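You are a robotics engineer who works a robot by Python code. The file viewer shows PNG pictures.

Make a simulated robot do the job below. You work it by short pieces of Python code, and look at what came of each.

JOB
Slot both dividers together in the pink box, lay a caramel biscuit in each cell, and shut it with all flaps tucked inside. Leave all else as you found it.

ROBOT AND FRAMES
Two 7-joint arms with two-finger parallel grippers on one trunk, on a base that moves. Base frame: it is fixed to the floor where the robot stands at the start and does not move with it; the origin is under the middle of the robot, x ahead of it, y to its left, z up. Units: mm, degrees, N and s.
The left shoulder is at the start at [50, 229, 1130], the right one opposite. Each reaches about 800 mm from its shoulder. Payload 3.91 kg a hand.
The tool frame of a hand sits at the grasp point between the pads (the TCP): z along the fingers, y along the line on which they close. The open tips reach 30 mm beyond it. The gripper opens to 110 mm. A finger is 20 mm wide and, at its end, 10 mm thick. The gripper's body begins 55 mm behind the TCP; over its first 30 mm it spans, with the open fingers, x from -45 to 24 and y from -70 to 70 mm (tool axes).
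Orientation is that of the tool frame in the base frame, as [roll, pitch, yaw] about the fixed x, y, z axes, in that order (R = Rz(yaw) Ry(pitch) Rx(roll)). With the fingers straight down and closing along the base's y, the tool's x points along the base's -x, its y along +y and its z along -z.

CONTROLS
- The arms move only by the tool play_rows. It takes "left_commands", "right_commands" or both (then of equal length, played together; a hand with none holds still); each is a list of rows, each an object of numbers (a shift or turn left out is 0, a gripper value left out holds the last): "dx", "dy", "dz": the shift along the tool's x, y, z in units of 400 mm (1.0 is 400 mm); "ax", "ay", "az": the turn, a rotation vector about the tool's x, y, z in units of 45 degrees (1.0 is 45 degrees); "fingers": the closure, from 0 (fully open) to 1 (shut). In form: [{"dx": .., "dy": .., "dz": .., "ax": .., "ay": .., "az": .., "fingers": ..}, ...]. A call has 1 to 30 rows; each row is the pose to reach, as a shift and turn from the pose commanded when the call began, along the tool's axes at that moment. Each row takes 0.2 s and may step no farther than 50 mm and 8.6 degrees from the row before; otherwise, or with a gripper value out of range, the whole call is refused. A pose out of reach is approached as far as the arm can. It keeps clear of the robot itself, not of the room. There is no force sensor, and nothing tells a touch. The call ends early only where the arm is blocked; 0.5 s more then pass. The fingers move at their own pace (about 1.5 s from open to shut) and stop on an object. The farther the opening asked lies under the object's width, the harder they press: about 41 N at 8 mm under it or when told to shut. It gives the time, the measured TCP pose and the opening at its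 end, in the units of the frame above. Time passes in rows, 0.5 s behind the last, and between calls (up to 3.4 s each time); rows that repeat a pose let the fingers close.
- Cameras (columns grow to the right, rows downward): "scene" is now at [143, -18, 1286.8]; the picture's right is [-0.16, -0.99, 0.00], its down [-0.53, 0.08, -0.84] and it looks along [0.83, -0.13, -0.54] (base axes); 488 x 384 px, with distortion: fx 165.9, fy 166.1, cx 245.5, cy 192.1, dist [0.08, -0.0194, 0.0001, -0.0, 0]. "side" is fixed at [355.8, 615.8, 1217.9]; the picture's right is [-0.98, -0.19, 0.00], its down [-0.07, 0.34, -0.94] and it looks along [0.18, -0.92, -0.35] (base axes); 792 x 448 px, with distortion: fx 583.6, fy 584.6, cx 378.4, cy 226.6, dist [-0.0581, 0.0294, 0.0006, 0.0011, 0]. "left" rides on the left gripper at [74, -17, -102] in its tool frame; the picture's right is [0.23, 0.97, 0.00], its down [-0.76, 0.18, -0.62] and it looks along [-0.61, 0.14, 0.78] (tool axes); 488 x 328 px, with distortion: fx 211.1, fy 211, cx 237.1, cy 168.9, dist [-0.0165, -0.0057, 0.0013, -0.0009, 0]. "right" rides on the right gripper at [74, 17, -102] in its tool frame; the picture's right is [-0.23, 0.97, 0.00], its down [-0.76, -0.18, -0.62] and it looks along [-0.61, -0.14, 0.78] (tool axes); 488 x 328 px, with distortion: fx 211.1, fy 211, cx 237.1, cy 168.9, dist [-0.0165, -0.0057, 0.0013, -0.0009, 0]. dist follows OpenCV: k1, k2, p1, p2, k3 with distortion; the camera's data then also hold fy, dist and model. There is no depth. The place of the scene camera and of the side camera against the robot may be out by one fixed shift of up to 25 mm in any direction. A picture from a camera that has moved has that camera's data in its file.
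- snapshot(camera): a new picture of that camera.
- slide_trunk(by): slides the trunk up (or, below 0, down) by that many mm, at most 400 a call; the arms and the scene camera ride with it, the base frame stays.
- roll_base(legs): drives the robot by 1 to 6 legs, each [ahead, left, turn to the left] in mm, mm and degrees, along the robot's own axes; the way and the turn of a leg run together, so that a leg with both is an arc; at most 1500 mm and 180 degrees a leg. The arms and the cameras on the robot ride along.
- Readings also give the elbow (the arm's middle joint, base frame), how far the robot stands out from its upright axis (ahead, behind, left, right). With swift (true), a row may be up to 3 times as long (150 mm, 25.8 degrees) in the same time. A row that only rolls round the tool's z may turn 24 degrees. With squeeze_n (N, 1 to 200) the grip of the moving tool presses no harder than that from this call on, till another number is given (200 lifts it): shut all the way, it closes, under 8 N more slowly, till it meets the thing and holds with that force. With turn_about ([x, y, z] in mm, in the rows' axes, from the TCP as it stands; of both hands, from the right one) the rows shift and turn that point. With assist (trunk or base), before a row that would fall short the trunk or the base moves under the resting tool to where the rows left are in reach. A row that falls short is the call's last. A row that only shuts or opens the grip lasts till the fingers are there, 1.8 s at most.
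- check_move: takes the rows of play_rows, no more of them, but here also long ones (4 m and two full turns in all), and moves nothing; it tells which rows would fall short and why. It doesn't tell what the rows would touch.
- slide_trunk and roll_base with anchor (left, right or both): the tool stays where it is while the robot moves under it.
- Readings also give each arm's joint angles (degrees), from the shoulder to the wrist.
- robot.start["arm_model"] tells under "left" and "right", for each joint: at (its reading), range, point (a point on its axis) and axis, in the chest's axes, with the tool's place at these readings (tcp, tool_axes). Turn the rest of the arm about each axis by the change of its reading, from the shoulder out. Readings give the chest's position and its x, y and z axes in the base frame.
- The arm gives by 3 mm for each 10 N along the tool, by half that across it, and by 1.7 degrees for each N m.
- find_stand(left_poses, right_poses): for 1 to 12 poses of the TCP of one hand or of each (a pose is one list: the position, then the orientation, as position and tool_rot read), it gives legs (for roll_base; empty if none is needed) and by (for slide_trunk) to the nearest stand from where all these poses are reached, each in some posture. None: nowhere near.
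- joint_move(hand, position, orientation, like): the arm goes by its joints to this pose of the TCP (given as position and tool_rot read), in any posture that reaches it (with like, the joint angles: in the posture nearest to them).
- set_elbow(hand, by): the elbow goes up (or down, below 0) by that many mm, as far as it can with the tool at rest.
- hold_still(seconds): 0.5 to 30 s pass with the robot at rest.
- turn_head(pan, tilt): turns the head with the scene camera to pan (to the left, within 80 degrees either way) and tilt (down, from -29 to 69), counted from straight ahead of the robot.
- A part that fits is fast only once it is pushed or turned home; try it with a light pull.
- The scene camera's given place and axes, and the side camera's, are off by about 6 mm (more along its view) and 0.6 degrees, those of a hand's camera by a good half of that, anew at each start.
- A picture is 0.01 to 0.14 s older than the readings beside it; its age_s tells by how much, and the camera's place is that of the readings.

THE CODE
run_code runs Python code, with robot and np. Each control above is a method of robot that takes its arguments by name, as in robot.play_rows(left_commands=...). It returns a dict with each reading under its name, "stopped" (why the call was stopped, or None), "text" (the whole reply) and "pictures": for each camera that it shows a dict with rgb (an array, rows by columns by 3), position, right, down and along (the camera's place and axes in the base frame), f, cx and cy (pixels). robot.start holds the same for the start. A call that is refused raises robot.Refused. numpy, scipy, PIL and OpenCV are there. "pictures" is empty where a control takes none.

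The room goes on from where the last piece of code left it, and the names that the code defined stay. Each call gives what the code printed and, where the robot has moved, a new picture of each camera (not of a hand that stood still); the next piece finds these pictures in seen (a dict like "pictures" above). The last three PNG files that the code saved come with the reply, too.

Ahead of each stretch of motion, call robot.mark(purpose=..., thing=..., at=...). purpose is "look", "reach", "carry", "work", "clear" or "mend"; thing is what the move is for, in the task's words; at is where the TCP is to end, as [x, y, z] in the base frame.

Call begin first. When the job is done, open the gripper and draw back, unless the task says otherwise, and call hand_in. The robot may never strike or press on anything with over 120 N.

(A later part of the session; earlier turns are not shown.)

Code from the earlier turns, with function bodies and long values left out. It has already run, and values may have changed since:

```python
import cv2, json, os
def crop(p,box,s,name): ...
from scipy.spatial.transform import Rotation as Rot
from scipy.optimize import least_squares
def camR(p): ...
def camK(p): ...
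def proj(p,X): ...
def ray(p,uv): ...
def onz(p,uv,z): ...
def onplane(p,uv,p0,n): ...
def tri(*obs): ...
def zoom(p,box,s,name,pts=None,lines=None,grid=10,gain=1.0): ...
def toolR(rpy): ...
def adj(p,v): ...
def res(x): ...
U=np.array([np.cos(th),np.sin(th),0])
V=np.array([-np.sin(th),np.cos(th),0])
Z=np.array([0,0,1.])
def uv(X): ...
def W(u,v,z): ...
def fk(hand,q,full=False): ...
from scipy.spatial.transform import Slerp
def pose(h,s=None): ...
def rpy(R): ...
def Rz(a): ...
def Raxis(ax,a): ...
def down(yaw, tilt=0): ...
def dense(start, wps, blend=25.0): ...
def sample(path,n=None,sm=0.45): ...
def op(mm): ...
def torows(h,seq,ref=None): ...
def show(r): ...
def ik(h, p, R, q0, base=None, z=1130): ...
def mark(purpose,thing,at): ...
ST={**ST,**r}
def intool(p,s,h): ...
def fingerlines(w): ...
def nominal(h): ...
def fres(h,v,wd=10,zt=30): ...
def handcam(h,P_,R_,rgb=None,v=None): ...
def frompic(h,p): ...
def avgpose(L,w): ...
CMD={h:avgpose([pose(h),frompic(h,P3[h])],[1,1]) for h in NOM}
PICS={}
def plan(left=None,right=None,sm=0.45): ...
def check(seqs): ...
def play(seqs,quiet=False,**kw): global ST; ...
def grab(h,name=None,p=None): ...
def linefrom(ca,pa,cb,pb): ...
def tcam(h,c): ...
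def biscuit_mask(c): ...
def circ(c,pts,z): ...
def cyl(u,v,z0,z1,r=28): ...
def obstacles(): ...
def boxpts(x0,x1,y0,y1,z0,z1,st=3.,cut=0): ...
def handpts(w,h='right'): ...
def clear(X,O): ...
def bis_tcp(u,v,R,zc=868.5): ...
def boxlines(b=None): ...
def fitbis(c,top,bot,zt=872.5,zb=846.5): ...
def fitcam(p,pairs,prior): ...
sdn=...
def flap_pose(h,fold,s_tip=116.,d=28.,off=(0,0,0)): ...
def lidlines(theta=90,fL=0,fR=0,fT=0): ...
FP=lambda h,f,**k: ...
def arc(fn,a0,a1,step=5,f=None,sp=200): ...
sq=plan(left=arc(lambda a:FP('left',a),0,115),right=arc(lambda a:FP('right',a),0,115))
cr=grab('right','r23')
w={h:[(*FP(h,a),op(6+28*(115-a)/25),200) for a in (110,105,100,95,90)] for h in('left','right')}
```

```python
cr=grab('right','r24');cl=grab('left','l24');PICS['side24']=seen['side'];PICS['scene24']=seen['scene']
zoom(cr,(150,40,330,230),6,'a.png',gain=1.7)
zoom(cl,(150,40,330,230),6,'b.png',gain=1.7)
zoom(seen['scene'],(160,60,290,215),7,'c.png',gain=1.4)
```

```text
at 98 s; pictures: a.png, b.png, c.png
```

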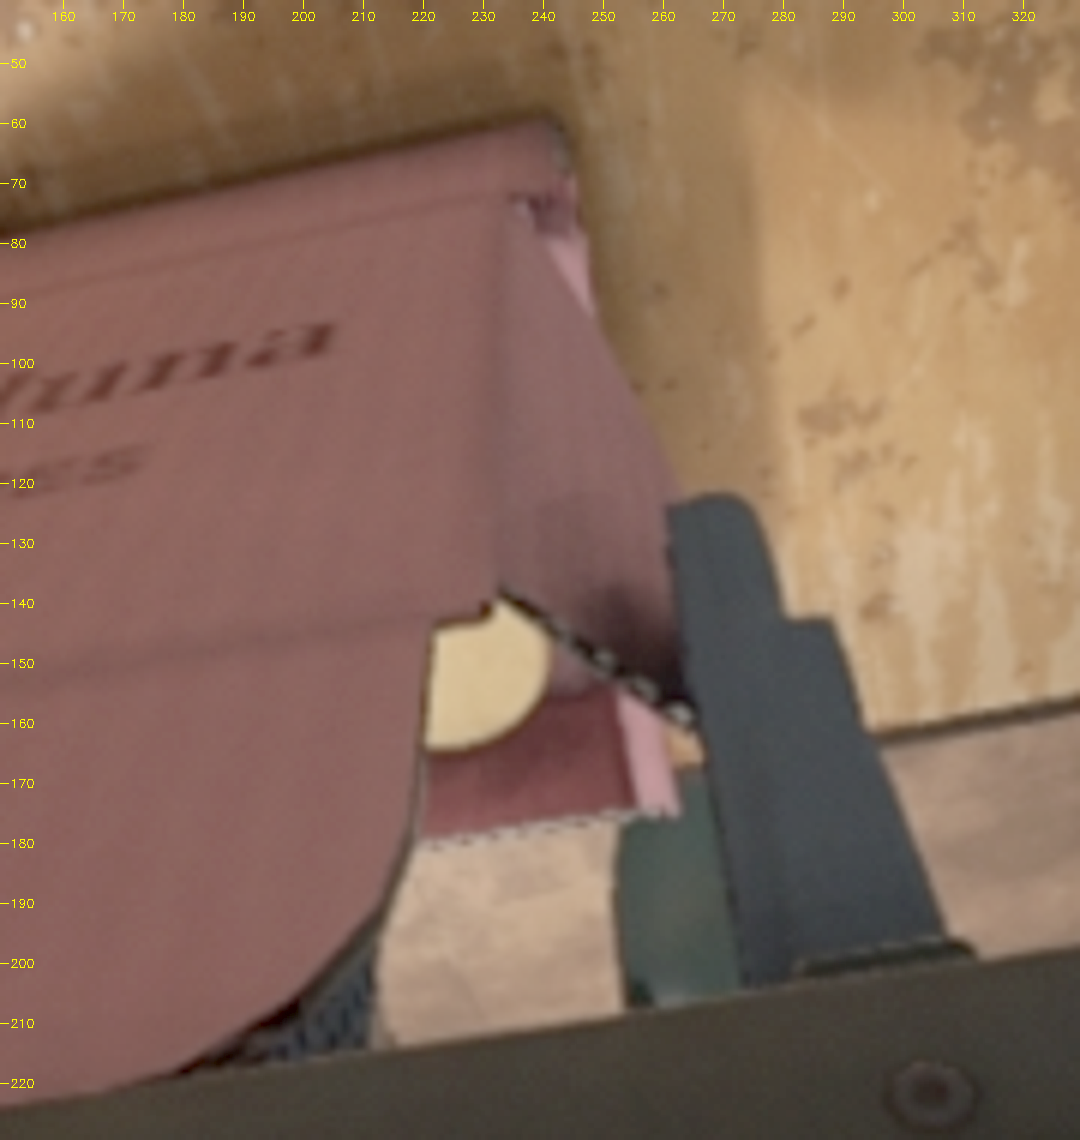

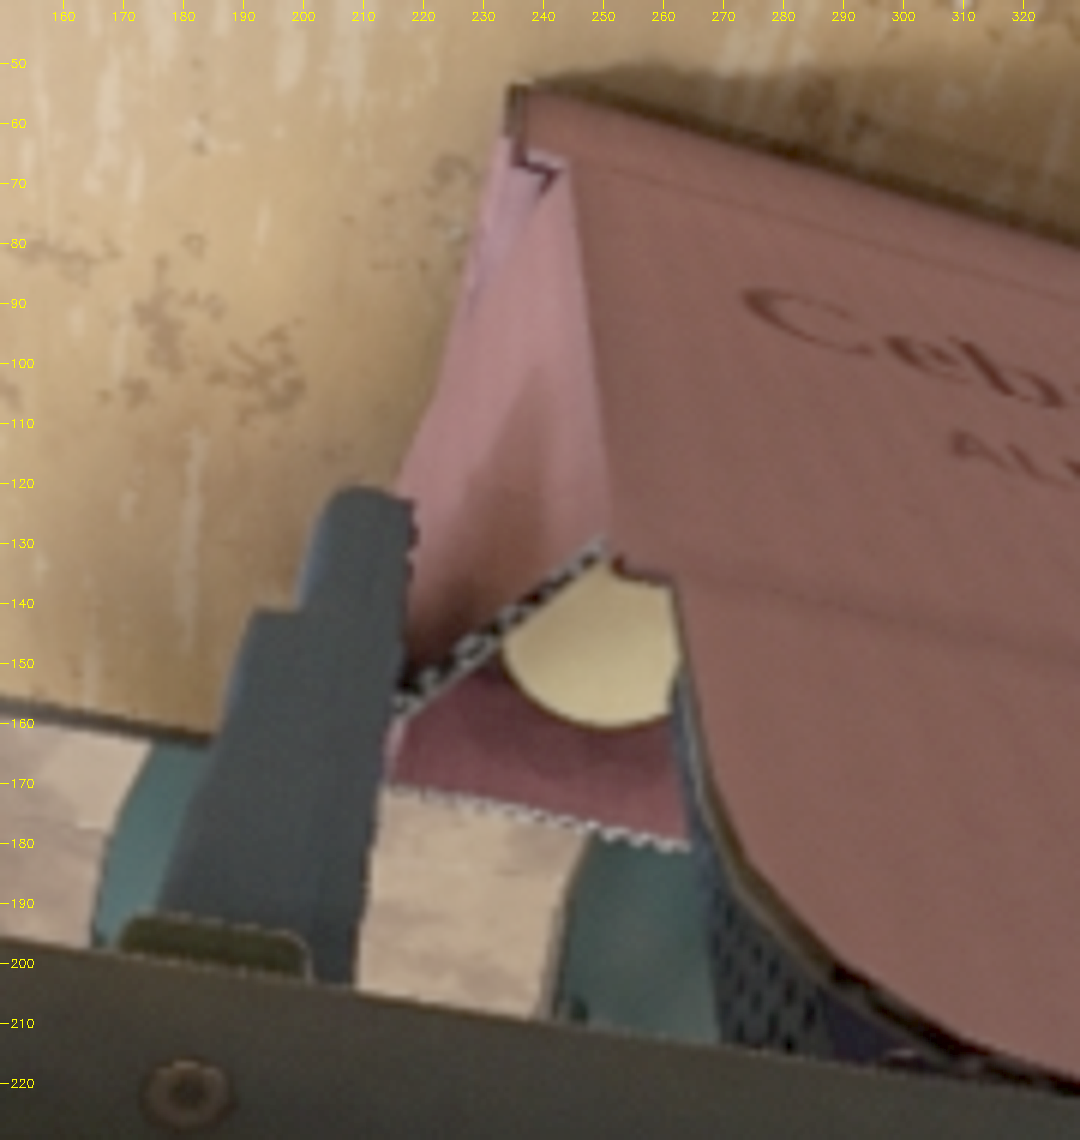

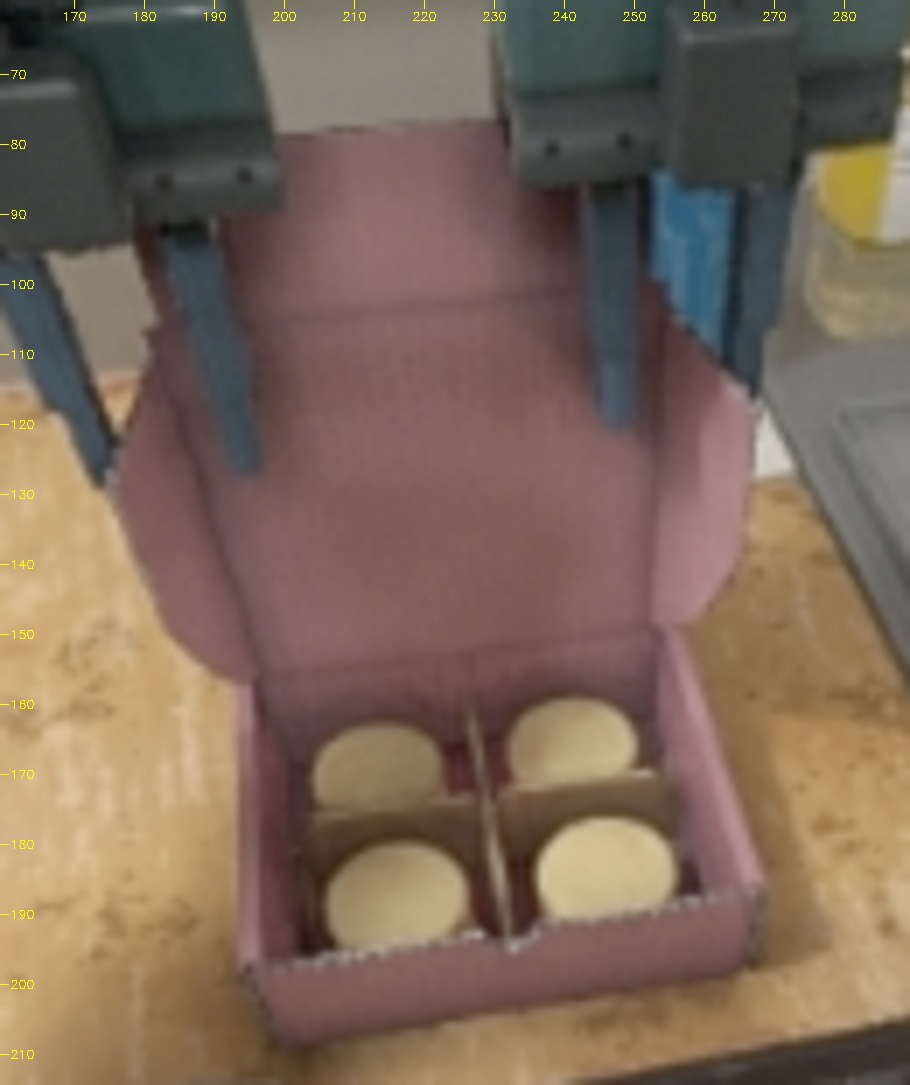

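```python
mark('clear','side flaps of the pink box',CMD['right'][0])
r=play({h:[(*CMD[h],op(80))] for h in('left','right')})
```

```text
t 98.9 stopped None rows 1
  left cmd [ 560.5  -23.8 1045.7] err [0.3 0.5 0.5] [0.0, 0.2, -0.1] open 80.0 q [112.6, 16.7, -103.5, 81.7, -67.4, 87.0, 61.4] elbow [ 407.2  231.  1245.6] out [590.0, 295.0, 366.0, 439.0]
  right cmd [ 559.9 -196.8 1046. ] err [-0.4 -0.3 -0.1] [0.1, -0.3, -0.2] open 80.4 q [108.9, 31.5, -97.9, 90.2, -74.1, 91.9, 58.3] elbow [ 383.3 -441.  1221. ] out [590.0, 295.0, 366.0, 439.0]
at 99 s; pictures: scene, right, left, side
```

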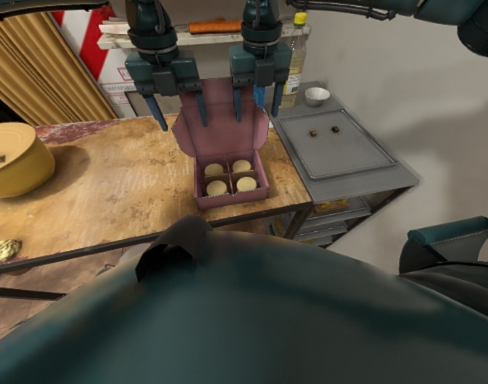

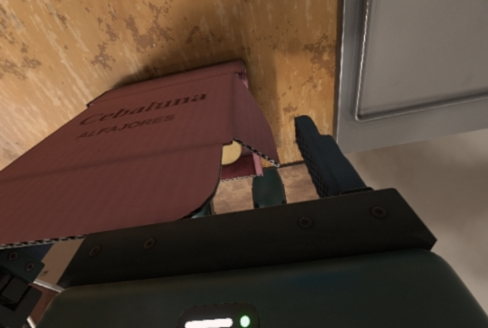

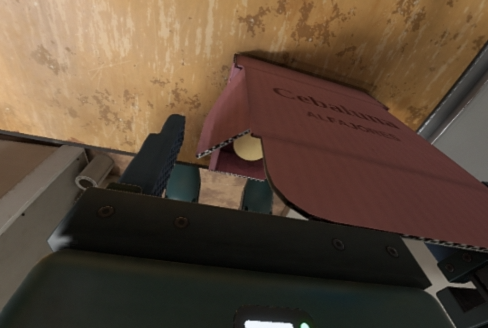

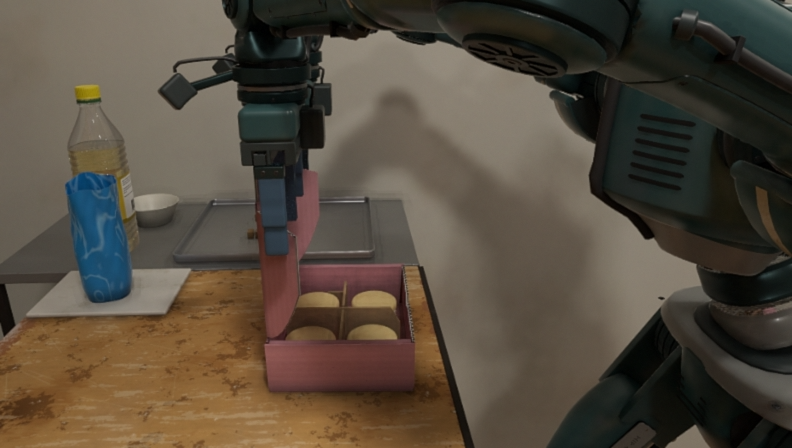

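```python
cr=grab('right','r25');cl=grab('left','l25');PICS['side25']=seen['side'];PICS['scene25']=seen['scene']
zoom(cr,(150,40,330,230),6,'a.png',gain=1.7)
zoom(cl,(150,40,330,230),6,'b.png',gain=1.7)
zoom(seen['side'],(225,120,430,400),4.2,'c.png',gain=1.5)
```

```text
at 99 s; pictures: a.png, b.png, c.png
```

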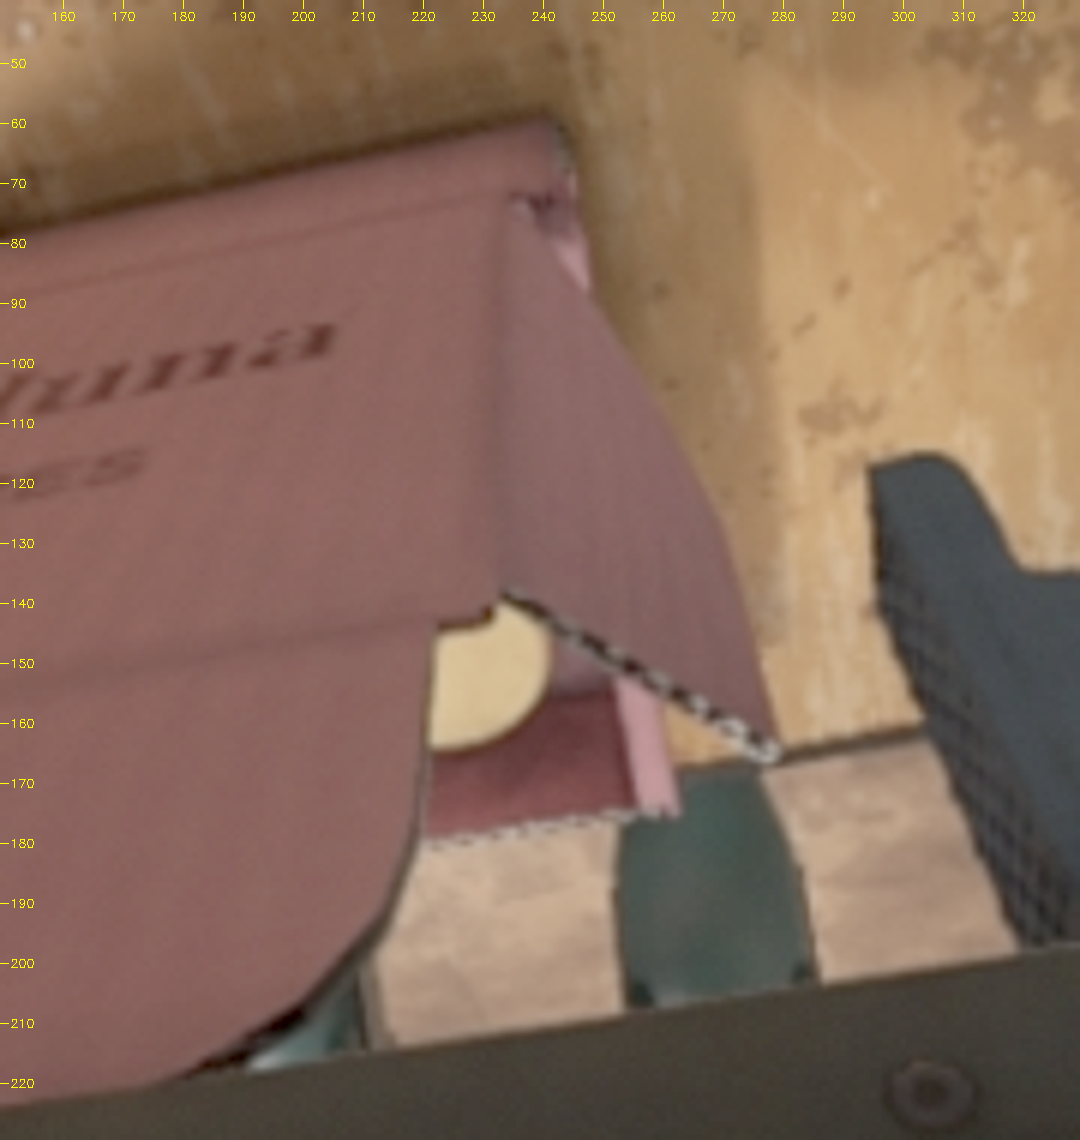

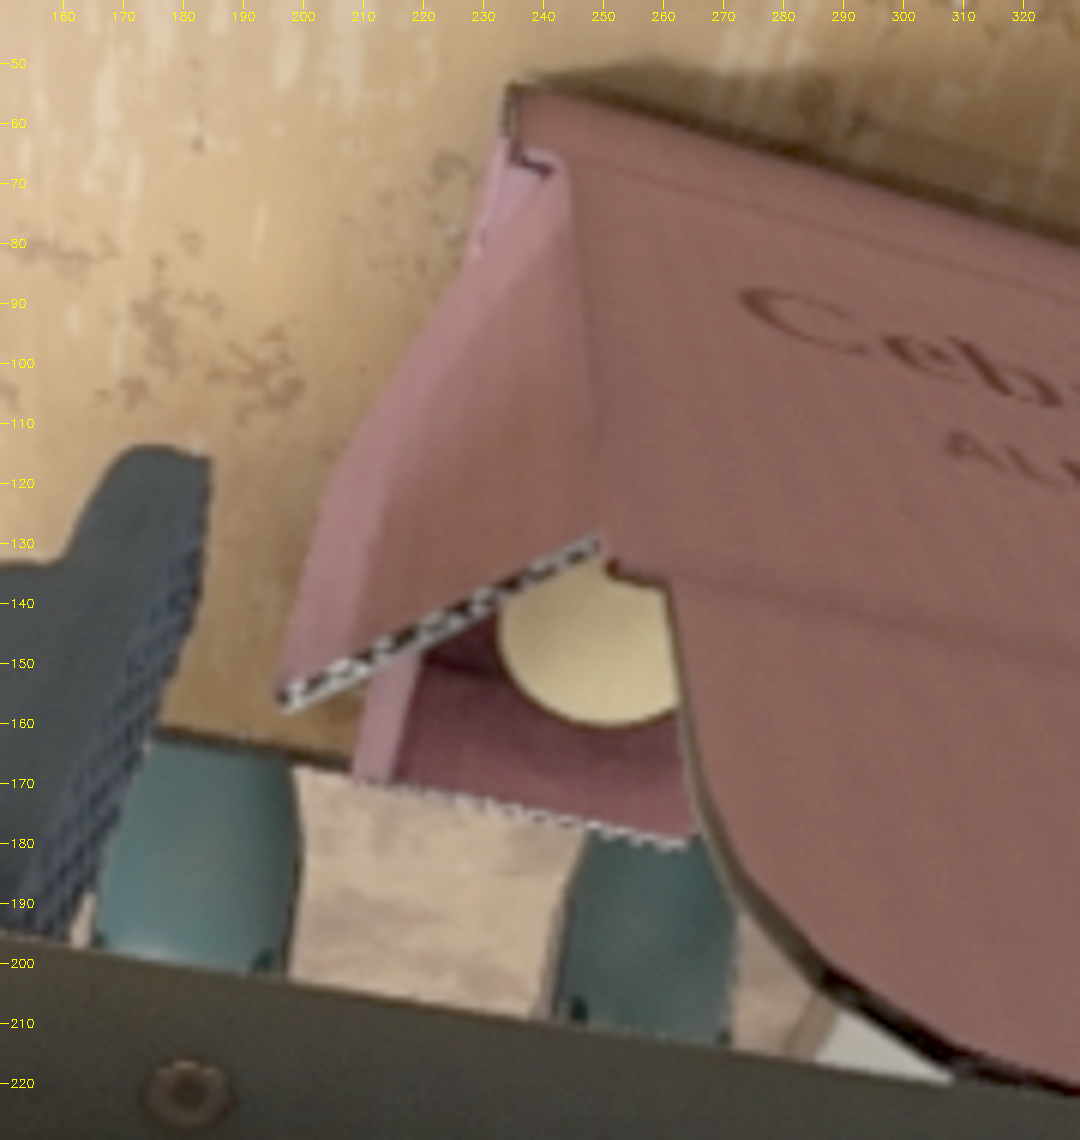

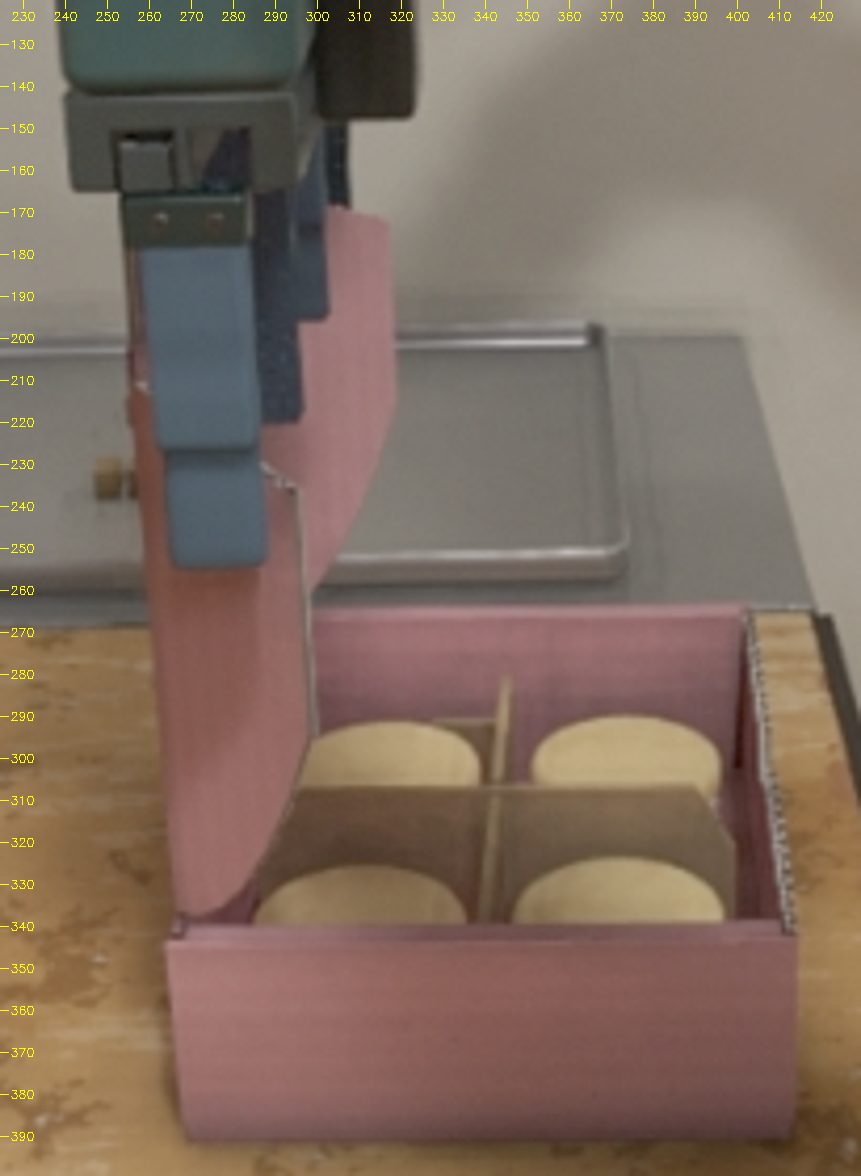

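```python
# box frame: origin at the middle of the hinge line; axes bu (back), bv (left), z
def bframe(x):
    a=np.radians(x[2]);bu=np.cos(a)*U+np.sin(a)*V;bv=-np.sin(a)*U+np.cos(a)*V
    return W(x[0],x[1],900.),bu,bv
HW=86.85
def bpt(x,du,dv,z): o,bu,bv=bframe(x);return o+du*bu+dv*bv+(z-900)*Z
def lidax(x,th):
    o,bu,bv=bframe(x);t=np.radians(th);return o,-np.cos(t)*bu+np.sin(t)*Z,-np.sin(t)*bu-np.cos(t)*Z,bv
def lpt(x,s,v,n=0,th=None): o,S,N,bv=lidax(x,x[3] if th is None else th);return o+s*S+v*bv+n*N
def fpt(x,sg,s,d):
    a=np.radians(x[4] if sg>0 else x[5]);return lpt(x,s,sg*(HW+d*np.cos(a)),d*np.sin(a))
def tpt(x,v,r): a=np.radians(x[6]);return lpt(x,148+r*np.cos(a),v,r*np.sin(a))
KP=dict(A=lambda x:bpt(x,-152.5,-99.3,899.5),B=lambda x:bpt(x,-152,99.2,899.5),C=lambda x:bpt(x,-.5,99.2,899.5),D=lambda x:bpt(x,-1,-99.3,899.5),
 Ab=lambda x:bpt(x,-152,-98.8,842),Bb=lambda x:bpt(x,-151.5,98.7,842),Cb=lambda x:bpt(x,0,98.7,842),Db=lambda x:bpt(x,0,-98.7,842),
 rootL=lambda x:fpt(x,1,141,2),tipL=lambda x:fpt(x,1,123,48),kneeL=lambda x:fpt(x,1,64.5,47.5),rootR=lambda x:fpt(x,-1,141,2),tipR=lambda x:fpt(x,-1,123,48),kneeR=lambda x:fpt(x,-1,64.5,47.5),
 cornL=lambda x:lpt(x,148,HW),cornR=lambda x:lpt(x,148,-HW),tuckL=lambda x:tpt(x,66,50.5),tuckR=lambda x:tpt(x,-66,50.5),tuckL2=lambda x:tpt(x,82,35),tuckR2=lambda x:tpt(x,-82,35))
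def fitbox(obs,x0,w0=(0.02,0.02,0.05,0.02,0.01,0.01,0.01)):
    f=lambda x:np.r_[np.concatenate([proj(c,KP[k](x))[0]-u_ for c,o in obs for k,u_ in o.items()]),(x-x0)*np.array(w0)]
    s=least_squares(f,np.array(x0,float),loss='soft_l1')
    print('fit',s.x,[{k:np.round(proj(c,KP[k](s.x))[0]-u_,1).tolist() for k,u_ in o.items()} for c,o in obs]);return s.x
def model(x):
    L=[[KP[k](x) for k in('A','B','C','D','A','Ab','Bb','B','Bb','Cb','C')],[lpt(x,0,HW),lpt(x,148,HW),lpt(x,148,-HW),lpt(x,0,-HW)]]
    for sg in(1,-1): L.append([fpt(x,sg,s,d) for s,d in[(3,2),(12.4,18),(25.4,27),(39.5,36),(64.5,47.5),(123,48),(141,2)]])
    L.append([tpt(x,v,r) for v,r in[(82,0),(82,35),(77,46),(66,50.5),(-66,50.5),(-77,46),(-82,35),(-82,0)]])
    return L
def withrgb(c,p): q=dict(c);q['rgb']=p['rgb'];return q
XB=fitbox([(cr,dict(rootR=(233,138.3),tipR=(278.5,165.5),kneeR=(270,127.5),cornR=(231.5,142),Db=(241,59.5),A=(262.5,175))),
 (cl,dict(rootL=(249.5,130),tipL=(196.5,156),kneeL=(205,118.5),cornL=(251.5,134.5),Cb=(235.5,53.5),B=(208,169.5))),
 (sdn,dict(B=(414.5,342.5),C=(264,343.5),A=(404,263.5),Bb=(413,390),Cb=(268,391),tipL=(295.5,236),kneeL=(299.5,294),tipR=(317,171.5),kneeR=(319,214)))],[580,-110,-1,90,57,57,0])
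XB23=fitbox([(PICS['r23'],dict(rootR=(230,129),cornR=(227.5,131),Db=(243,54.5),A=(306.5,156))),
 (sdn,dict(B=(414.5,342.5),C=(264,343.5),A=(404,263.5),Bb=(413,390),Cb=(268,391),cornL=(248.5,203),kneeL=(306,272),tipR=(311,179.5),kneeR=(316.3,226)))],[580,-110,-1,93,110,110,0])
zoom(withrgb(sdn,seen['side']),(225,120,430,400),4,'c.png',gain=1.5,lines=model(XB))
print('chest',uv(onplane(sdn,[(590,190),(600,110),(610,210)],W(0,-70+60,0),V)),uv(onplane(sdn,[(590,190),(600,110),(548,447),(600,385)],W(0,-70,0),V)))
```

```text
fit [ 580.4 -110.4   -1.9   90.    55.1   56.4    0. ] [{'rootR': [0.5, 0.5], 'tipR': [-0.1, -0.6], 'kneeR': [-1.4, 0.2], 'cornR': [-0.8, 1.1], 'Db': [2.2, 0.4], 'A': [0.2, 0.1]}, {'rootL': [-1.1, 0.4], 'tipL': [0.2, -0.5], 'kneeL': [1.7, 0.6], 'cornL': [0.4, 0.0], 'Cb': [-0.8, -0.0], 'B': [0.6, 0.4]}, {'B': [-0.5, 0.3], 'C': [0.9, 0.7], 'A': [-0.3, -0.3], 'Bb': [-0.5, -0.3], 'Cb': [0.7, 0.2], 'tipL': [-1.0, -0.2], 'kneeL': [-1.9, -0.9], 'tipR': [-0.6, -0.4], 'kneeR': [-1.2, 0.4]}]
fit [ 580.5 -108.8   -1.6   92.5  110.3  113.4    0. ] [{'rootR': [-0.2, -0.2], 'cornR': [0.6, 0.2], 'Db': [0.2, -0.6], 'A': [0.5, 0.3]}, {'B': [-0.1, 0.8], 'C': [1.0, 1.5], 'A': [-0.6, -0.0], 'Bb': [-0.1, 0.3], 'Cb': [0.8, 1.1], 'cornL': [-0.3, -1.3], 'kneeL': [-0.9, 0.5], 'tipR': [0.6, 0.3], 'kneeR': [-1.0, -0.7]}]
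chest [[ 267.   -10.  1057.2]
 [ 266.8  -10.  1132.4]
 [ 244.8  -10.  1036.9]] [[ 241.   -70.  1038.7]
 [ 240.7  -70.  1122.6]
 [ 251.6  -70.   701.6]
 [ 196.9  -70.   792.4]]
at 99 s; pictures: c.png
```

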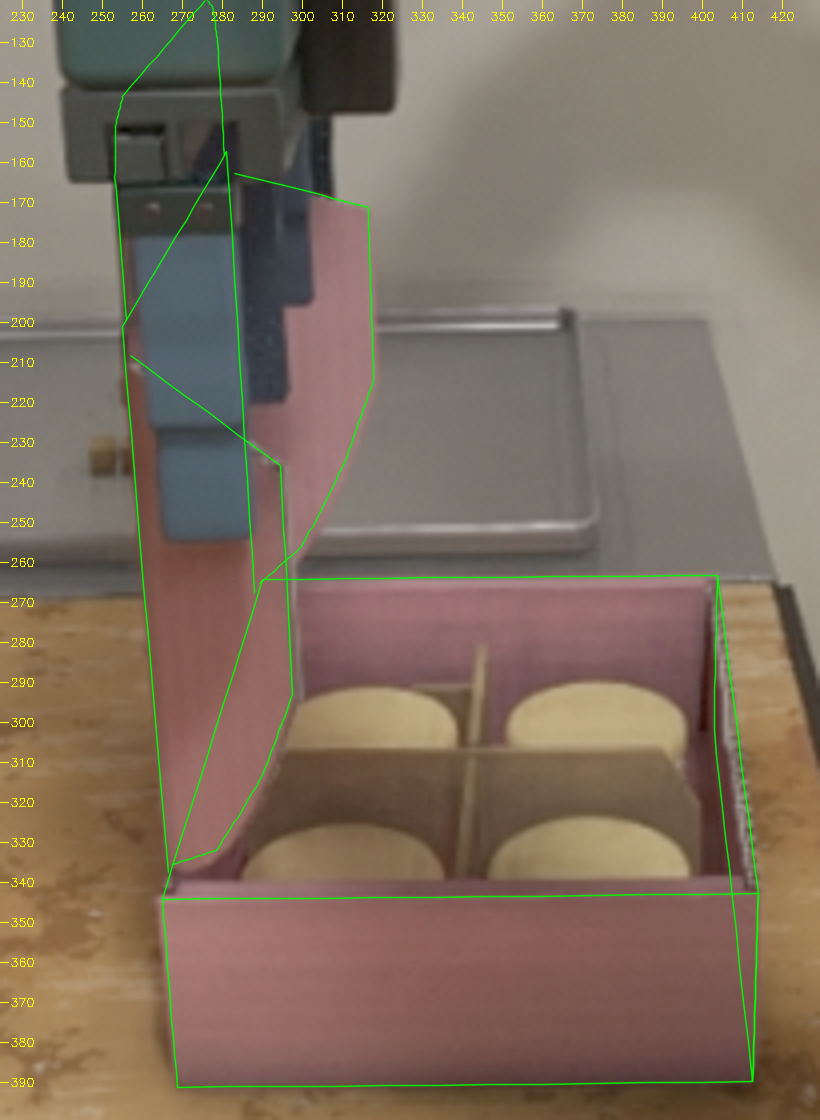

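```python
from matplotlib.path import Path as MP
```

```text
Traceback (most recent call last):
  File "code76", line 2, in <module>
    from matplotlib.path import Path as MP
ModuleNotFoundError: No module named 'matplotlib'
at 99 s; pictures: none, as the robot has not moved
```

```python
def polygrid(poly,st=4.):
    poly=np.array(poly,np.float32);lo=poly.min(0);hi=poly.max(0)
    G=[(a,b) for a in np.arange(lo[0],hi[0]+.1,st) for b in np.arange(lo[1],hi[1]+.1,st) if cv2.pointPolygonTest(poly,(float(a),float(b)),False)>=0]
    E=[p for i in range(len(poly)) for p in np.linspace(poly[i],poly[(i+1)%len(poly)],int(np.linalg.norm(poly[i]-poly[(i+1)%len(poly)])/2)+2)]
    return np.array(G+[tuple(e) for e in E],float)
GF=polygrid([(3,0),(3,2),(12.4,18),(25.4,27),(39.5,36),(64.5,47.5),(123,48),(141,2),(141,0)],3)
GT=polygrid([(82,0),(82,35),(77,46),(66,50.5),(-66,50.5),(-77,46),(-82,35),(-82,0)],3)
GL=polygrid([(0,-HW),(148,-HW),(148,HW),(0,HW)],4)
def parts(x):
    o,S,N,bv=lidax(x,x[3]);P={}
    P['lid']=o+GL[:,:1]*S+GL[:,1:]*bv
    for n,sg,a in(('L',1,x[4]),('R',-1,x[5])):
        a=np.radians(a);P['flap'+n]=o+GF[:,:1]*S+sg*(HW+GF[:,1:]*np.cos(a))*bv+GF[:,1:]*np.sin(a)*N
    a=np.radians(x[6]);P['tuck']=o+(148+GT[:,1:]*np.cos(a))*S+GT[:,:1]*bv+GT[:,1:]*np.sin(a)*N
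    _,bu,_=bframe(x);B=[]
    for z in(898,885,870,855,842):
        for du in np.arange(-150.5,0.1,3): B+=[(du,97.7,z),(du,-97.7,z),(du,91,z),(du,-91,z)]
        for dv in np.arange(-97,97.1,3): B+=[(-150.5,dv,z),(0,dv,z)]
    B=np.array(B);P['walls']=o+B[:,:1]*bu+B[:,1:2]*bv+(B[:,2:]-900)*Z
    return P
def handboxes(h,w):
    s=1 if h=='right' else -1;B={}
    for g in(-1,1):
        a,b=sorted((g*w/2,g*(w/2+10)));B['tip%+d'%g]=[-10,10,a,b,2,30]
        a,b=sorted((g*w/2,g*(w/2+15)));B['fin%+d'%g]=[-11,11,a,b,-43,2];B['car%+d'%g]=[-13,13,a,b,-58,-43]
    B['body']=[-24,24,-59,59,-105,-55];B['motor']=[-45,-24,-14,14,-105,-60];B['cam']=[60,106,17*s-20,17*s+20,-132,-88];B['flange']=[-38,38,-38,38,-165,-105];B['wrist']=[-45,45,-45,45,-235,-165]
    return B
def sdfbox(X,b):
    d=np.stack([np.maximum(b[2*i]-X[:,i],X[:,i]-b[2*i+1]) for i in range(3)],-1)
    return np.linalg.norm(np.maximum(d,0),axis=-1)+np.minimum(d.max(-1),0)
def clearance(h,P_,R_,w,x,skip=(),PP=None):
    out={}
    HB=handboxes(h,w)
    for n,X in (PP or parts(x)).items():
        Xt=(X-P_)@R_;best=(1e9,'')
        for k,b in HB.items():
            if (n,k[:3]) in skip: continue
            d=sdfbox(Xt,b).min()-1.6
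            if d<best[0]: best=(round(float(d),1),k)
        out[n]=best
    low=min((P_+R_@[b[i],b[2+j],b[4+l]])[2] for b in HB.values() for i in(0,1) for j in(0,1) for l in(0,1))
    out['table']=round(float(low-840.5),1)
    return out
def frame(z,x):
    z=z/np.linalg.norm(z);x=x-z*(x@z);x=x/np.linalg.norm(x);return np.c_[x,np.cross(z,x),z]
def tuck_pose(x,phi,alpha,v0,r=33,back=0,cam=-1):
    o,S,N,bv=lidax(x,x[3]);a=np.radians(phi);t=np.cos(a)*S+np.sin(a)*N;al=np.radians(alpha)
    z=-np.cos(al)*t+np.sin(al)*bv;xx=cam*(np.sin(al)*t+np.cos(al)*bv)
    return o+148*S+r*t+v0*bv-(30+back)*z,frame(z,xx)
for alpha in(35,45,55):
  for v0 in(0,-25):
    for phi in(0,115,128):
        x=XB.copy();x[6]=phi
        print(alpha,v0,phi,clearance('right',*tuck_pose(XB,phi,alpha,v0),6,x,skip=[('tuck','tip'),('tuck','fin')]))
for alpha in (35,45,55):
  q=np.array(ST['right_joint angles']);q[6]=140
  for phi in(0,30,60,90,115,128):
    q,e,pts=ik('right',*tuck_pose(XB,phi,alpha,0),q,z=1128);print(alpha,phi,q,round(e,1),uv(pts[3])[0],uv(pts[5])[0])
```

```text
35 0 0 {'lid': (25.8, 'tip-1'), 'flapL': (89.4, 'tip-1'), 'flapR': (82.3, 'fin+1'), 'tuck': (33.4, 'car+1'), 'walls': (175.7, 'tip+1'), 'table': 234.8}
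35 0 115 {'lid': (17.7, 'tip+1'), 'flapL': (82.4, 'tip+1'), 'flapR': (26.5, 'cam'), 'tuck': (33.4, 'car+1'), 'walls': (25.9, 'wrist'), 'table': 50.2}
35 0 128 {'lid': (12.0, 'tip+1'), 'flapL': (80.2, 'tip+1'), 'flapR': (11.7, 'cam'), 'tuck': (33.4, 'car+1'), 'walls': (-10.8, 'wrist'), 'table': 2.3}
35 -25 0 {'lid': (25.8, 'tip-1'), 'flapL': (111.7, 'tip-1'), 'flapR': (62.1, 'tip+1'), 'tuck': (35.2, 'car-1'), 'walls': (175.7, 'tip+1'), 'table': 234.8}
35 -25 115 {'lid': (17.7, 'tip+1'), 'flapL': (106.2, 'tip+1'), 'flapR': (24.2, 'body'), 'tuck': (35.2, 'car-1'), 'walls': (29.6, 'body'), 'table': 50.2}
35 -25 128 {'lid': (12.0, 'tip+1'), 'flapL': (104.5, 'tip+1'), 'flapR': (10.6, 'body'), 'tuck': (35.2, 'car-1'), 'walls': (-3.8, 'flange'), 'table': 2.3}
45 0 0 {'lid': (24.5, 'tip-1'), 'flapL': (91.1, 'tip+1'), 'flapR': (77.2, 'fin+1'), 'tuck': (23.5, 'car-1'), 'walls': (174.4, 'tip+1'), 'table': 233.4}
45 0 115 {'lid': (16.5, 'tip+1'), 'flapL': (83.9, 'tip+1'), 'flapR': (15.7, 'cam'), 'tuck': (23.5, 'car-1'), 'walls': (27.2, 'wrist'), 'table': 60.2}
45 0 128 {'lid': (11.0, 'tip+1'), 'flapL': (81.6, 'tip+1'), 'flapR': (11.1, 'cam'), 'tuck': (23.5, 'car-1'), 'walls': (4.0, 'flange'), 'table': 16.8}
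45 -25 0 {'lid': (24.5, 'tip-1'), 'flapL': (113.3, 'tip-1'), 'flapR': (60.5, 'tip+1'), 'tuck': (29.1, 'car-1'), 'walls': (174.4, 'tip+1'), 'table': 233.4}
45 -25 115 {'lid': (16.5, 'tip+1'), 'flapL': (107.6, 'tip+1'), 'flapR': (9.5, 'body'), 'tuck': (29.1, 'car-1'), 'walls': (34.0, 'body'), 'table': 60.2}
45 -25 128 {'lid': (11.0, 'tip+1'), 'flapL': (105.8, 'tip+1'), 'flapR': (-4.1, 'body'), 'tuck': (29.1, 'car-1'), 'walls': (13.6, 'body'), 'table': 16.8}
55 0 0 {'lid': (23.4, 'tip-1'), 'flapL': (92.8, 'tip+1'), 'flapR': (57.2, 'cam'), 'tuck': (12.5, 'car-1'), 'walls': (172.8, 'cam'), 'table': 221.4}
55 0 115 {'lid': (15.5, 'tip+1'), 'flapL': (85.5, 'tip+1'), 'flapR': (7.8, 'body'), 'tuck': (12.5, 'car-1'), 'walls': (40.0, 'body'), 'table': 73.0}
55 0 128 {'lid': (10.1, 'tip+1'), 'flapL': (83.1, 'tip+1'), 'flapR': (-6.4, 'body'), 'tuck': (12.5, 'car-1'), 'walls': (21.9, 'body'), 'table': 35.5}
55 -25 0 {'lid': (23.4, 'tip+1'), 'flapL': (115.0, 'tip+1'), 'flapR': (55.7, 'fin-1'), 'tuck': (22.4, 'car+1'), 'walls': (173.2, 'tip-1'), 'table': 221.4}
55 -25 115 {'lid': (15.5, 'tip+1'), 'flapL': (109.2, 'tip+1'), 'flapR': (-5.0, 'body'), 'tuck': (22.4, 'car+1'), 'walls': (45.1, 'body'), 'table': 73.0}
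55 -25 128 {'lid': (10.0, 'tip+1'), 'flapL': (107.3, 'tip+1'), 'flapR': (-16.4, 'body'), 'tuck': (22.4, 'car+1'), 'walls': (29.5, 'body'), 'table': 35.5}
35 0 [102.9  34.5 -84.7  85.3 -60.   74.6 144.1] 0.0 [ 383.8 -455.9 1189.1] [ 576.3 -236.5 1261.2]
35 30 [102.5  45.4 -84.9 113.7 -90.6  56.6 155.4] 0.0 [ 350.  -503.7 1180. ] [ 469.8 -233.  1232.6]
35 60 [  88.3   50.7  -82.1  133.5 -140.6   53.7  170.9] 0.0 [ 335.7 -524.4 1124.4] [ 391.8 -230.5 1154.6]
35 90 [  10.1   11.7  -22.1  136.9 -164.    50.    94.5] 0.0 [ 195.6 -352.7  830.9] [ 363.3 -229.6 1048. ]
35 115 [   3.4   18.5  -26.   125.  -164.     7.9   79.4] 0.0 [ 159.3 -387.2  832.7] [ 383.2 -230.2  957.9]
35 128 [   6.5   21.9  -30.3  115.2 -164.   -12.2   74.1] 0.0 [ 174.2 -403.5  840.5] [ 408.4 -231.   916.7]
45 0 [ 97.8  39.2 -81.6  88.3 -56.2  67.7 139.9] 0.0 [ 374.1 -477.5 1165.1] [ 575.4 -265.9 1236.6]
45 30 [ 96.8  49.8 -82.3 113.4 -84.1  47.9 145. ] 0.0 [ 337.4 -521.  1155.9] [ 481.2 -262.8 1211.3]
45 60 [  79.9   55.5  -75.5  130.6 -132.8   39.5  157.7] 0.0 [ 313.7 -541.4 1099. ] [ 412.2 -260.5 1142.3]
45 90 [  29.2   43.7  -40.6  133.5 -164.    32.1  128. ] 0.0 [ 251.3 -501.6  931.8] [ 386.9 -259.7 1048. ]
45 115 [  13.6   34.2  -33.2  123.2 -164.     3.6   94.1] 0.0 [ 201.8 -462.5  876.8] [ 404.6 -260.3  968.3]
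45 128 [  15.1   33.9  -36.5  114.7 -164.   -13.2   84. ] 0.0 [ 208.2 -460.   877.2] [ 426.9 -261.   931.9]
55 0 [ 91.6  43.  -78.   90.5 -51.6  61.3 134.2] 0.0 [ 363.9 -494.  1138.9] [ 574.6 -290.5 1207.2]
55 30 [ 89.8  52.7 -78.8 111.6 -73.5  41.1 130.6] 0.0 [ 327.7 -531.6 1130.9] [ 495.  -287.9 1185.8]
55 60 [  75.4   58.2  -73.4  125.9 -114.7   26.2  136.9] 0.0 [ 299.3 -550.5 1088.2] [ 436.8 -286.  1127.6]
55 90 [  42.5   54.2  -53.1  128.1 -152.1   15.4  128. ] 0.0 [ 264.1 -539.2  992.9] [ 415.5 -285.3 1048. ]
55 115 [  27.5   46.9  -45.3  119.8 -164.    -4.3  106.6] 0.0 [ 239.2 -513.8  937.4] [ 430.4 -285.8  980.7]
55 128 [  27.2   44.3  -46.8  112.8 -164.   -17.    93.6] 0.0 [ 242.1 -503.3  927.8] [ 449.2 -286.4  950. ]
at 99 s; pictures: none, as the robot has not moved
```

```python
def vblock(h,x,th,out=0.,a=27.,b=20.,s0=118.,gam=45.,cam=-1,over=5.,lift=0.):
    o,S,N,bv=lidax(x,th);O=bv*(1 if h=='left' else -1)
    C=o+s0*S+HW*O
    Pf=C+(1.6-a*np.tan(np.radians(over)))*O+a*N;Pl=C-b*O-1.6*N
    w=np.linalg.norm(Pf-Pl);c=(Pf-Pl)/w;p=-(c@N)*O+(c@O)*N;g=np.radians(gam)
    z=np.cos(g)*p-np.sin(g)*S;e=np.sin(g)*p+np.cos(g)*S
    return (Pf+Pl)/2-10*e-30*z+out*O-lift*N,frame(z,cam*e),w
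for h in('left','right'):
  for cam in(-1,1):
    q=np.array(ST[h+'_joint angles']);q[6]=110 if cam<0 else -70
    for th_ in(90,60,40,25):
        P_,R_,w=vblock(h,XB,th_,cam=cam);x=XB.copy();x[3:]=th_,95,95,55
        q,e,pts=ik(h,P_,R_,q,z=1128);print(h,cam,th_,round(w,1),q,round(e,1),uv(pts[3])[0],clearance(h,P_,R_,w,x,skip=[('lid','tip'),('flapL','tip'),('flapR','tip')]) if th_ in(90,25) and h=='right' else '')
for al in(45,50,55):
  for phi in (0,110):
    x=XB.copy();x[6]=phi
    print(al,phi,clearance('right',*tuck_pose(XB,phi,al,5,cam=1),6,x,skip=[('tuck','tip'),('tuck','fin')]))
```

```text
left -1 90 34.5 [ 93.8  23.1 -89.4  60.4 -43.   91.4  93.6] 0.0 [ 415.2  264.3 1147.4] 
left -1 60 34.5 [ 94.7  42.9 -88.3 104.5 -66.8  62.7 102.1] 0.0 [ 362.6  357.4 1148.2] 
left -1 40 34.5 [ 90.6  51.  -90.  125.4 -96.8  49.9 114.8] 0.0 [ 333.1  389.5 1130.2] 
left -1 25 34.5 [  79.8   54.4  -89.7  136.1 -129.3   47.5  126.2] 0.0 [ 316.   401.6 1093.2] 
left 1 90 34.5 [ 93.8  23.1 -89.4  60.4 -43.   91.4 -86.4] 0.0 [ 415.2  264.3 1147.4] 
left 1 60 34.5 [ 94.7  42.9 -88.3 104.5 -66.8  62.7 -77.9] 0.0 [ 362.6  357.4 1148.2] 
left 1 40 34.5 [ 90.6  51.  -90.  125.4 -96.8  49.9 -65.3] 0.0 [ 333.1  389.5 1130.2] 
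left 1 25 34.5 [  79.8   54.4  -89.7  136.1 -129.3   47.5  -53.8] 0.0 [ 315.9  401.7 1093.2] 
right -1 90 34.5 [ 91.4  36.  -84.9  67.4 -46.1  94.6  93.7] 0.0 [ 386.4 -463.  1136.1] {'lid': (10.7, 'fin-1'), 'flapL': (161.5, 'fin-1'), 'flapR': (11.4, 'fin-1'), 'tuck': (13.8, 'fin-1'), 'walls': (104.3, 'tip+1'), 'table': 163.4}
right -1 60 34.5 [ 90.   56.5 -82.3 109.  -66.6  67.8  98. ] 0.0 [ 312.  -544.4 1130.7] 
right -1 40 34.5 [ 85.2  66.8 -84.  129.5 -91.   51.6 104.4] 0.0 [ 264.5 -574.  1118.3] 
right -1 25 34.5 [  75.6   72.   -85.7  140.1 -121.6   42.   114.6] 0.0 [ 235.7 -585.8 1100.7] {'lid': (10.7, 'fin-1'), 'flapL': (161.5, 'fin-1'), 'flapR': (11.4, 'fin-1'), 'tuck': (13.8, 'fin-1'), 'walls': (18.3, 'tip+1'), 'table': 77.4}
right 1 90 34.5 [ 91.4  36.  -84.9  67.3 -46.1  94.6 -86.3] 0.0 [ 386.5 -462.8 1136.1] {'lid': (10.7, 'fin+1'), 'flapL': (161.5, 'fin+1'), 'flapR': (11.4, 'fin+1'), 'tuck': (13.8, 'fin+1'), 'walls': (104.3, 'tip-1'), 'table': 163.4}
right 1 60 34.5 [ 90.   56.4 -82.3 108.9 -66.6  67.8 -82. ] 0.0 [ 312.1 -544.3 1130.7] 
right 1 40 34.5 [ 85.2  66.7 -84.  129.5 -91.   51.7 -75.6] 0.0 [ 264.7 -574.  1118.3] 
right 1 25 34.5 [  75.6   72.   -85.7  140.1 -121.6   42.1  -65.4] 0.0 [ 235.8 -585.7 1100.7] {'lid': (10.7, 'fin+1'), 'flapL': (161.5, 'fin+1'), 'flapR': (11.4, 'fin+1'), 'tuck': (13.8, 'fin+1'), 'walls': (18.3, 'tip-1'), 'table': 77.4}
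45 0 {'lid': (24.5, 'tip-1'), 'flapL': (86.8, 'tip-1'), 'flapR': (70.3, 'motor'), 'tuck': (21.5, 'motor'), 'walls': (174.4, 'tip+1'), 'table': 233.4}
45 110 {'lid': (18.4, 'tip-1'), 'flapL': (80.2, 'tip-1'), 'flapR': (25.9, 'motor'), 'tuck': (21.5, 'motor'), 'walls': (43.9, 'wrist'), 'table': 79.1}
50 0 {'lid': (23.9, 'tip-1'), 'flapL': (87.7, 'tip+1'), 'flapR': (62.0, 'motor'), 'tuck': (17.2, 'motor'), 'walls': (173.8, 'tip+1'), 'table': 232.8}
50 110 {'lid': (17.8, 'tip-1'), 'flapL': (81.0, 'tip-1'), 'flapR': (17.6, 'motor'), 'tuck': (17.2, 'motor'), 'walls': (46.3, 'wrist'), 'table': 84.0}
55 0 {'lid': (23.4, 'tip+1'), 'flapL': (88.5, 'tip-1'), 'flapR': (53.6, 'motor'), 'tuck': (12.4, 'car-1'), 'walls': (173.2, 'tip-1'), 'table': 232.3}
55 110 {'lid': (17.4, 'tip-1'), 'flapL': (81.9, 'tip-1'), 'flapR': (8.9, 'motor'), 'tuck': (12.4, 'car-1'), 'walls': (48.5, 'body'), 'table': 89.4}
at 99 s; pictures: none, as the robot has not moved
```

```python
def pathclear(sq,x,skip=()):
    PP=parts(x)
    for h,s in sq.items():
        best=(1e9,)
        for i,(P_,R_,f) in enumerate(s):
            c=clearance(h,P_,R_,110*(1-f),x,skip,PP)
            for n,v in c.items():
                d=v if n=='table' else v[0]
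                if d<best[0]: best=(d,i,n,v)
        print(h,'min clearance',best)
    if len(sq)==2:
        m=(1e9,0)
        for i,(a,b) in enumerate(zip(sq['left'],sq['right'])):
            X=np.vstack([boxpts(*bb,8) for bb in handboxes('left',110*(1-a[2])).values()])@a[1].T+a[0]
            Xt=(X-b[0])@b[1];d=min(sdfbox(Xt,bb).min() for bb in handboxes('right',110*(1-b[2])).values())
            m=min(m,(round(d,1),i))
        print('hands apart',m)
AL,V0=50,5
TP=lambda phi,**k:tuck_pose(XB,phi,AL,V0,cam=1,**k)
pr,Rr=CMD['right'];pl_,Rl=CMD['left']
pre=TP(0,back=38)
def mixR(Ra,Rb,t): return Slerp([0,1],Rot.from_matrix(np.array([Ra,Rb])))(t).as_matrix()
wr=[(pr+[0,0,38]-4*U,Rr,None,100),(W(535,-232,1112),mixR(Rr,pre[1],0.3),op(50),150),(W(560,-200,1138),mixR(Rr,pre[1],0.75),op(30),150),(pre[0],pre[1],op(30),120)]
sb=vblock('left',XB,90,out=60,lift=10)
wl=[(pl_+[0,0,38]-4*U,Rl,None,100),(W(555,45,1090),mixR(Rl,sb[1],0.25),op(50),150),(W(590,75,1075),mixR(Rl,sb[1],0.7),op(sb[2]),150),(sb[0],sb[1],op(sb[2]),120)]
sq=plan(left=wl,right=wr);print(len(sq['left']),check(sq));pathclear(sq,XB)
print(uv(pre[0]),uv(sb[0]))
ext={'right':sq['right'][2::3]+[(*pre,.7),(*TP(0),.9)]+[(*TP(a),.9) for a in range(8,113,8)]}
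print(len(ext['right']),[round(np.degrees(Rot.from_matrix(Rr.T@e[1]).magnitude())) for e in ext['right']],check(ext))
```

```text
18 every row is in reach
left min clearance (3.4, 0, 'tuck', (3.4, 'body'))
right min clearance (4.9, 0, 'tuck', (4.9, 'car-1'))
hands apart (np.float64(55.0), 0)
[[ 578.9 -157.4 1124.7]] [[ 598.7   49.1 1032.1]]
22 [2, 20, 42, 64, 86, 99, 99, 99, 102, 106, 110, 114, 118, 123, 128, 133, 139, 144, 149, 155, 160, 166] every row is in reach
at 99 s; pictures: scene, side
```

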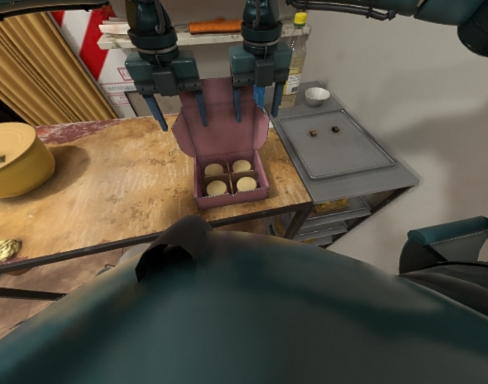

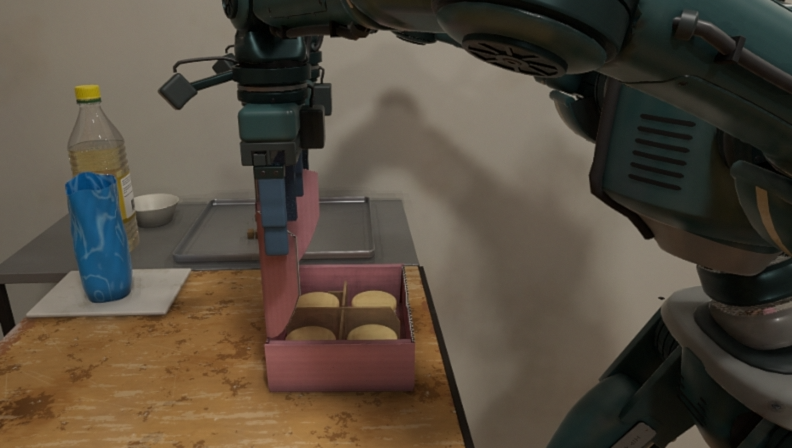

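```python
mark('reach','front flap of the pink box',pre[0])
r=play(sq)
```

```text
t 103.0 stopped None rows 18
  left cmd [ 598.7   49.1 1032.1] err [-0.8  1.  -0.1] [-0.25, -0.17, -0.02] open 35.3 q [97.8, 27.3, -99.5, 56.8, -36.0, 94.1, 83.9] elbow [ 399.8  281.7 1170.8] out [659.0, 295.0, 419.0, 495.0]
  right cmd [ 578.9 -157.4 1124.7] err [-1.1 -0.  -0.7] [0.1, -0.09, -0.21] open 32.1 q [91.1, 42.6, -70.8, 88.7, -57.3, 71.3, -41.1] elbow [ 366.4 -493.8 1144.2] out [659.0, 295.0, 419.0, 495.0]
at 103 s; pictures: scene, right, left, side
```

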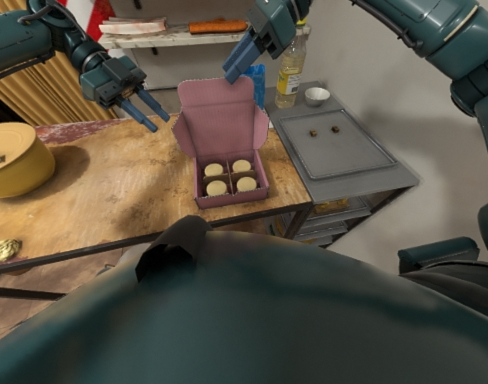

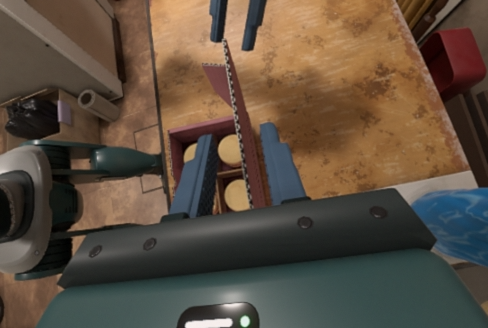

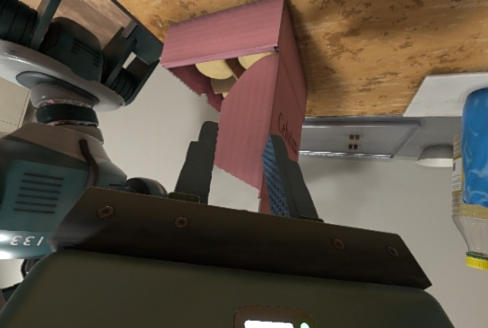

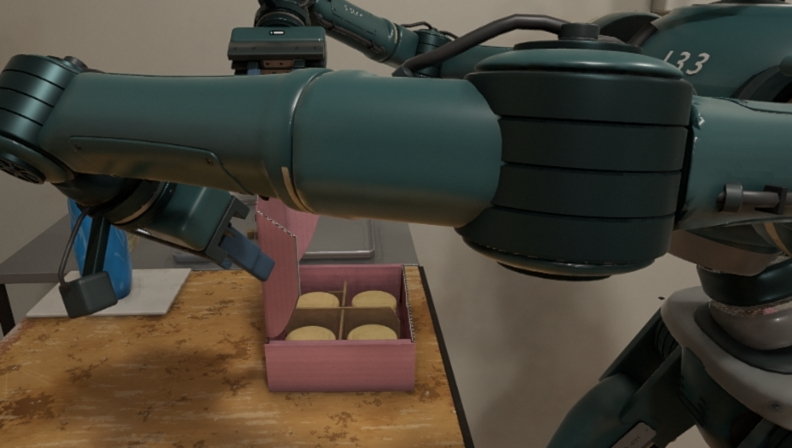

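```python
cr=grab('right','r26');cl=grab('left','l26');PICS['side26']=seen['side'];PICS['scene26']=seen['scene']
zoom(cr,(120,0,360,220),5,'a.png',gain=1.5,lines=model(XB))
zoom(cl,(0,0,488,328),2.5,'b.png',gain=1.5,lines=model(XB),grid=20)
```

```text
at 103 s; pictures: a.png, b.png
```

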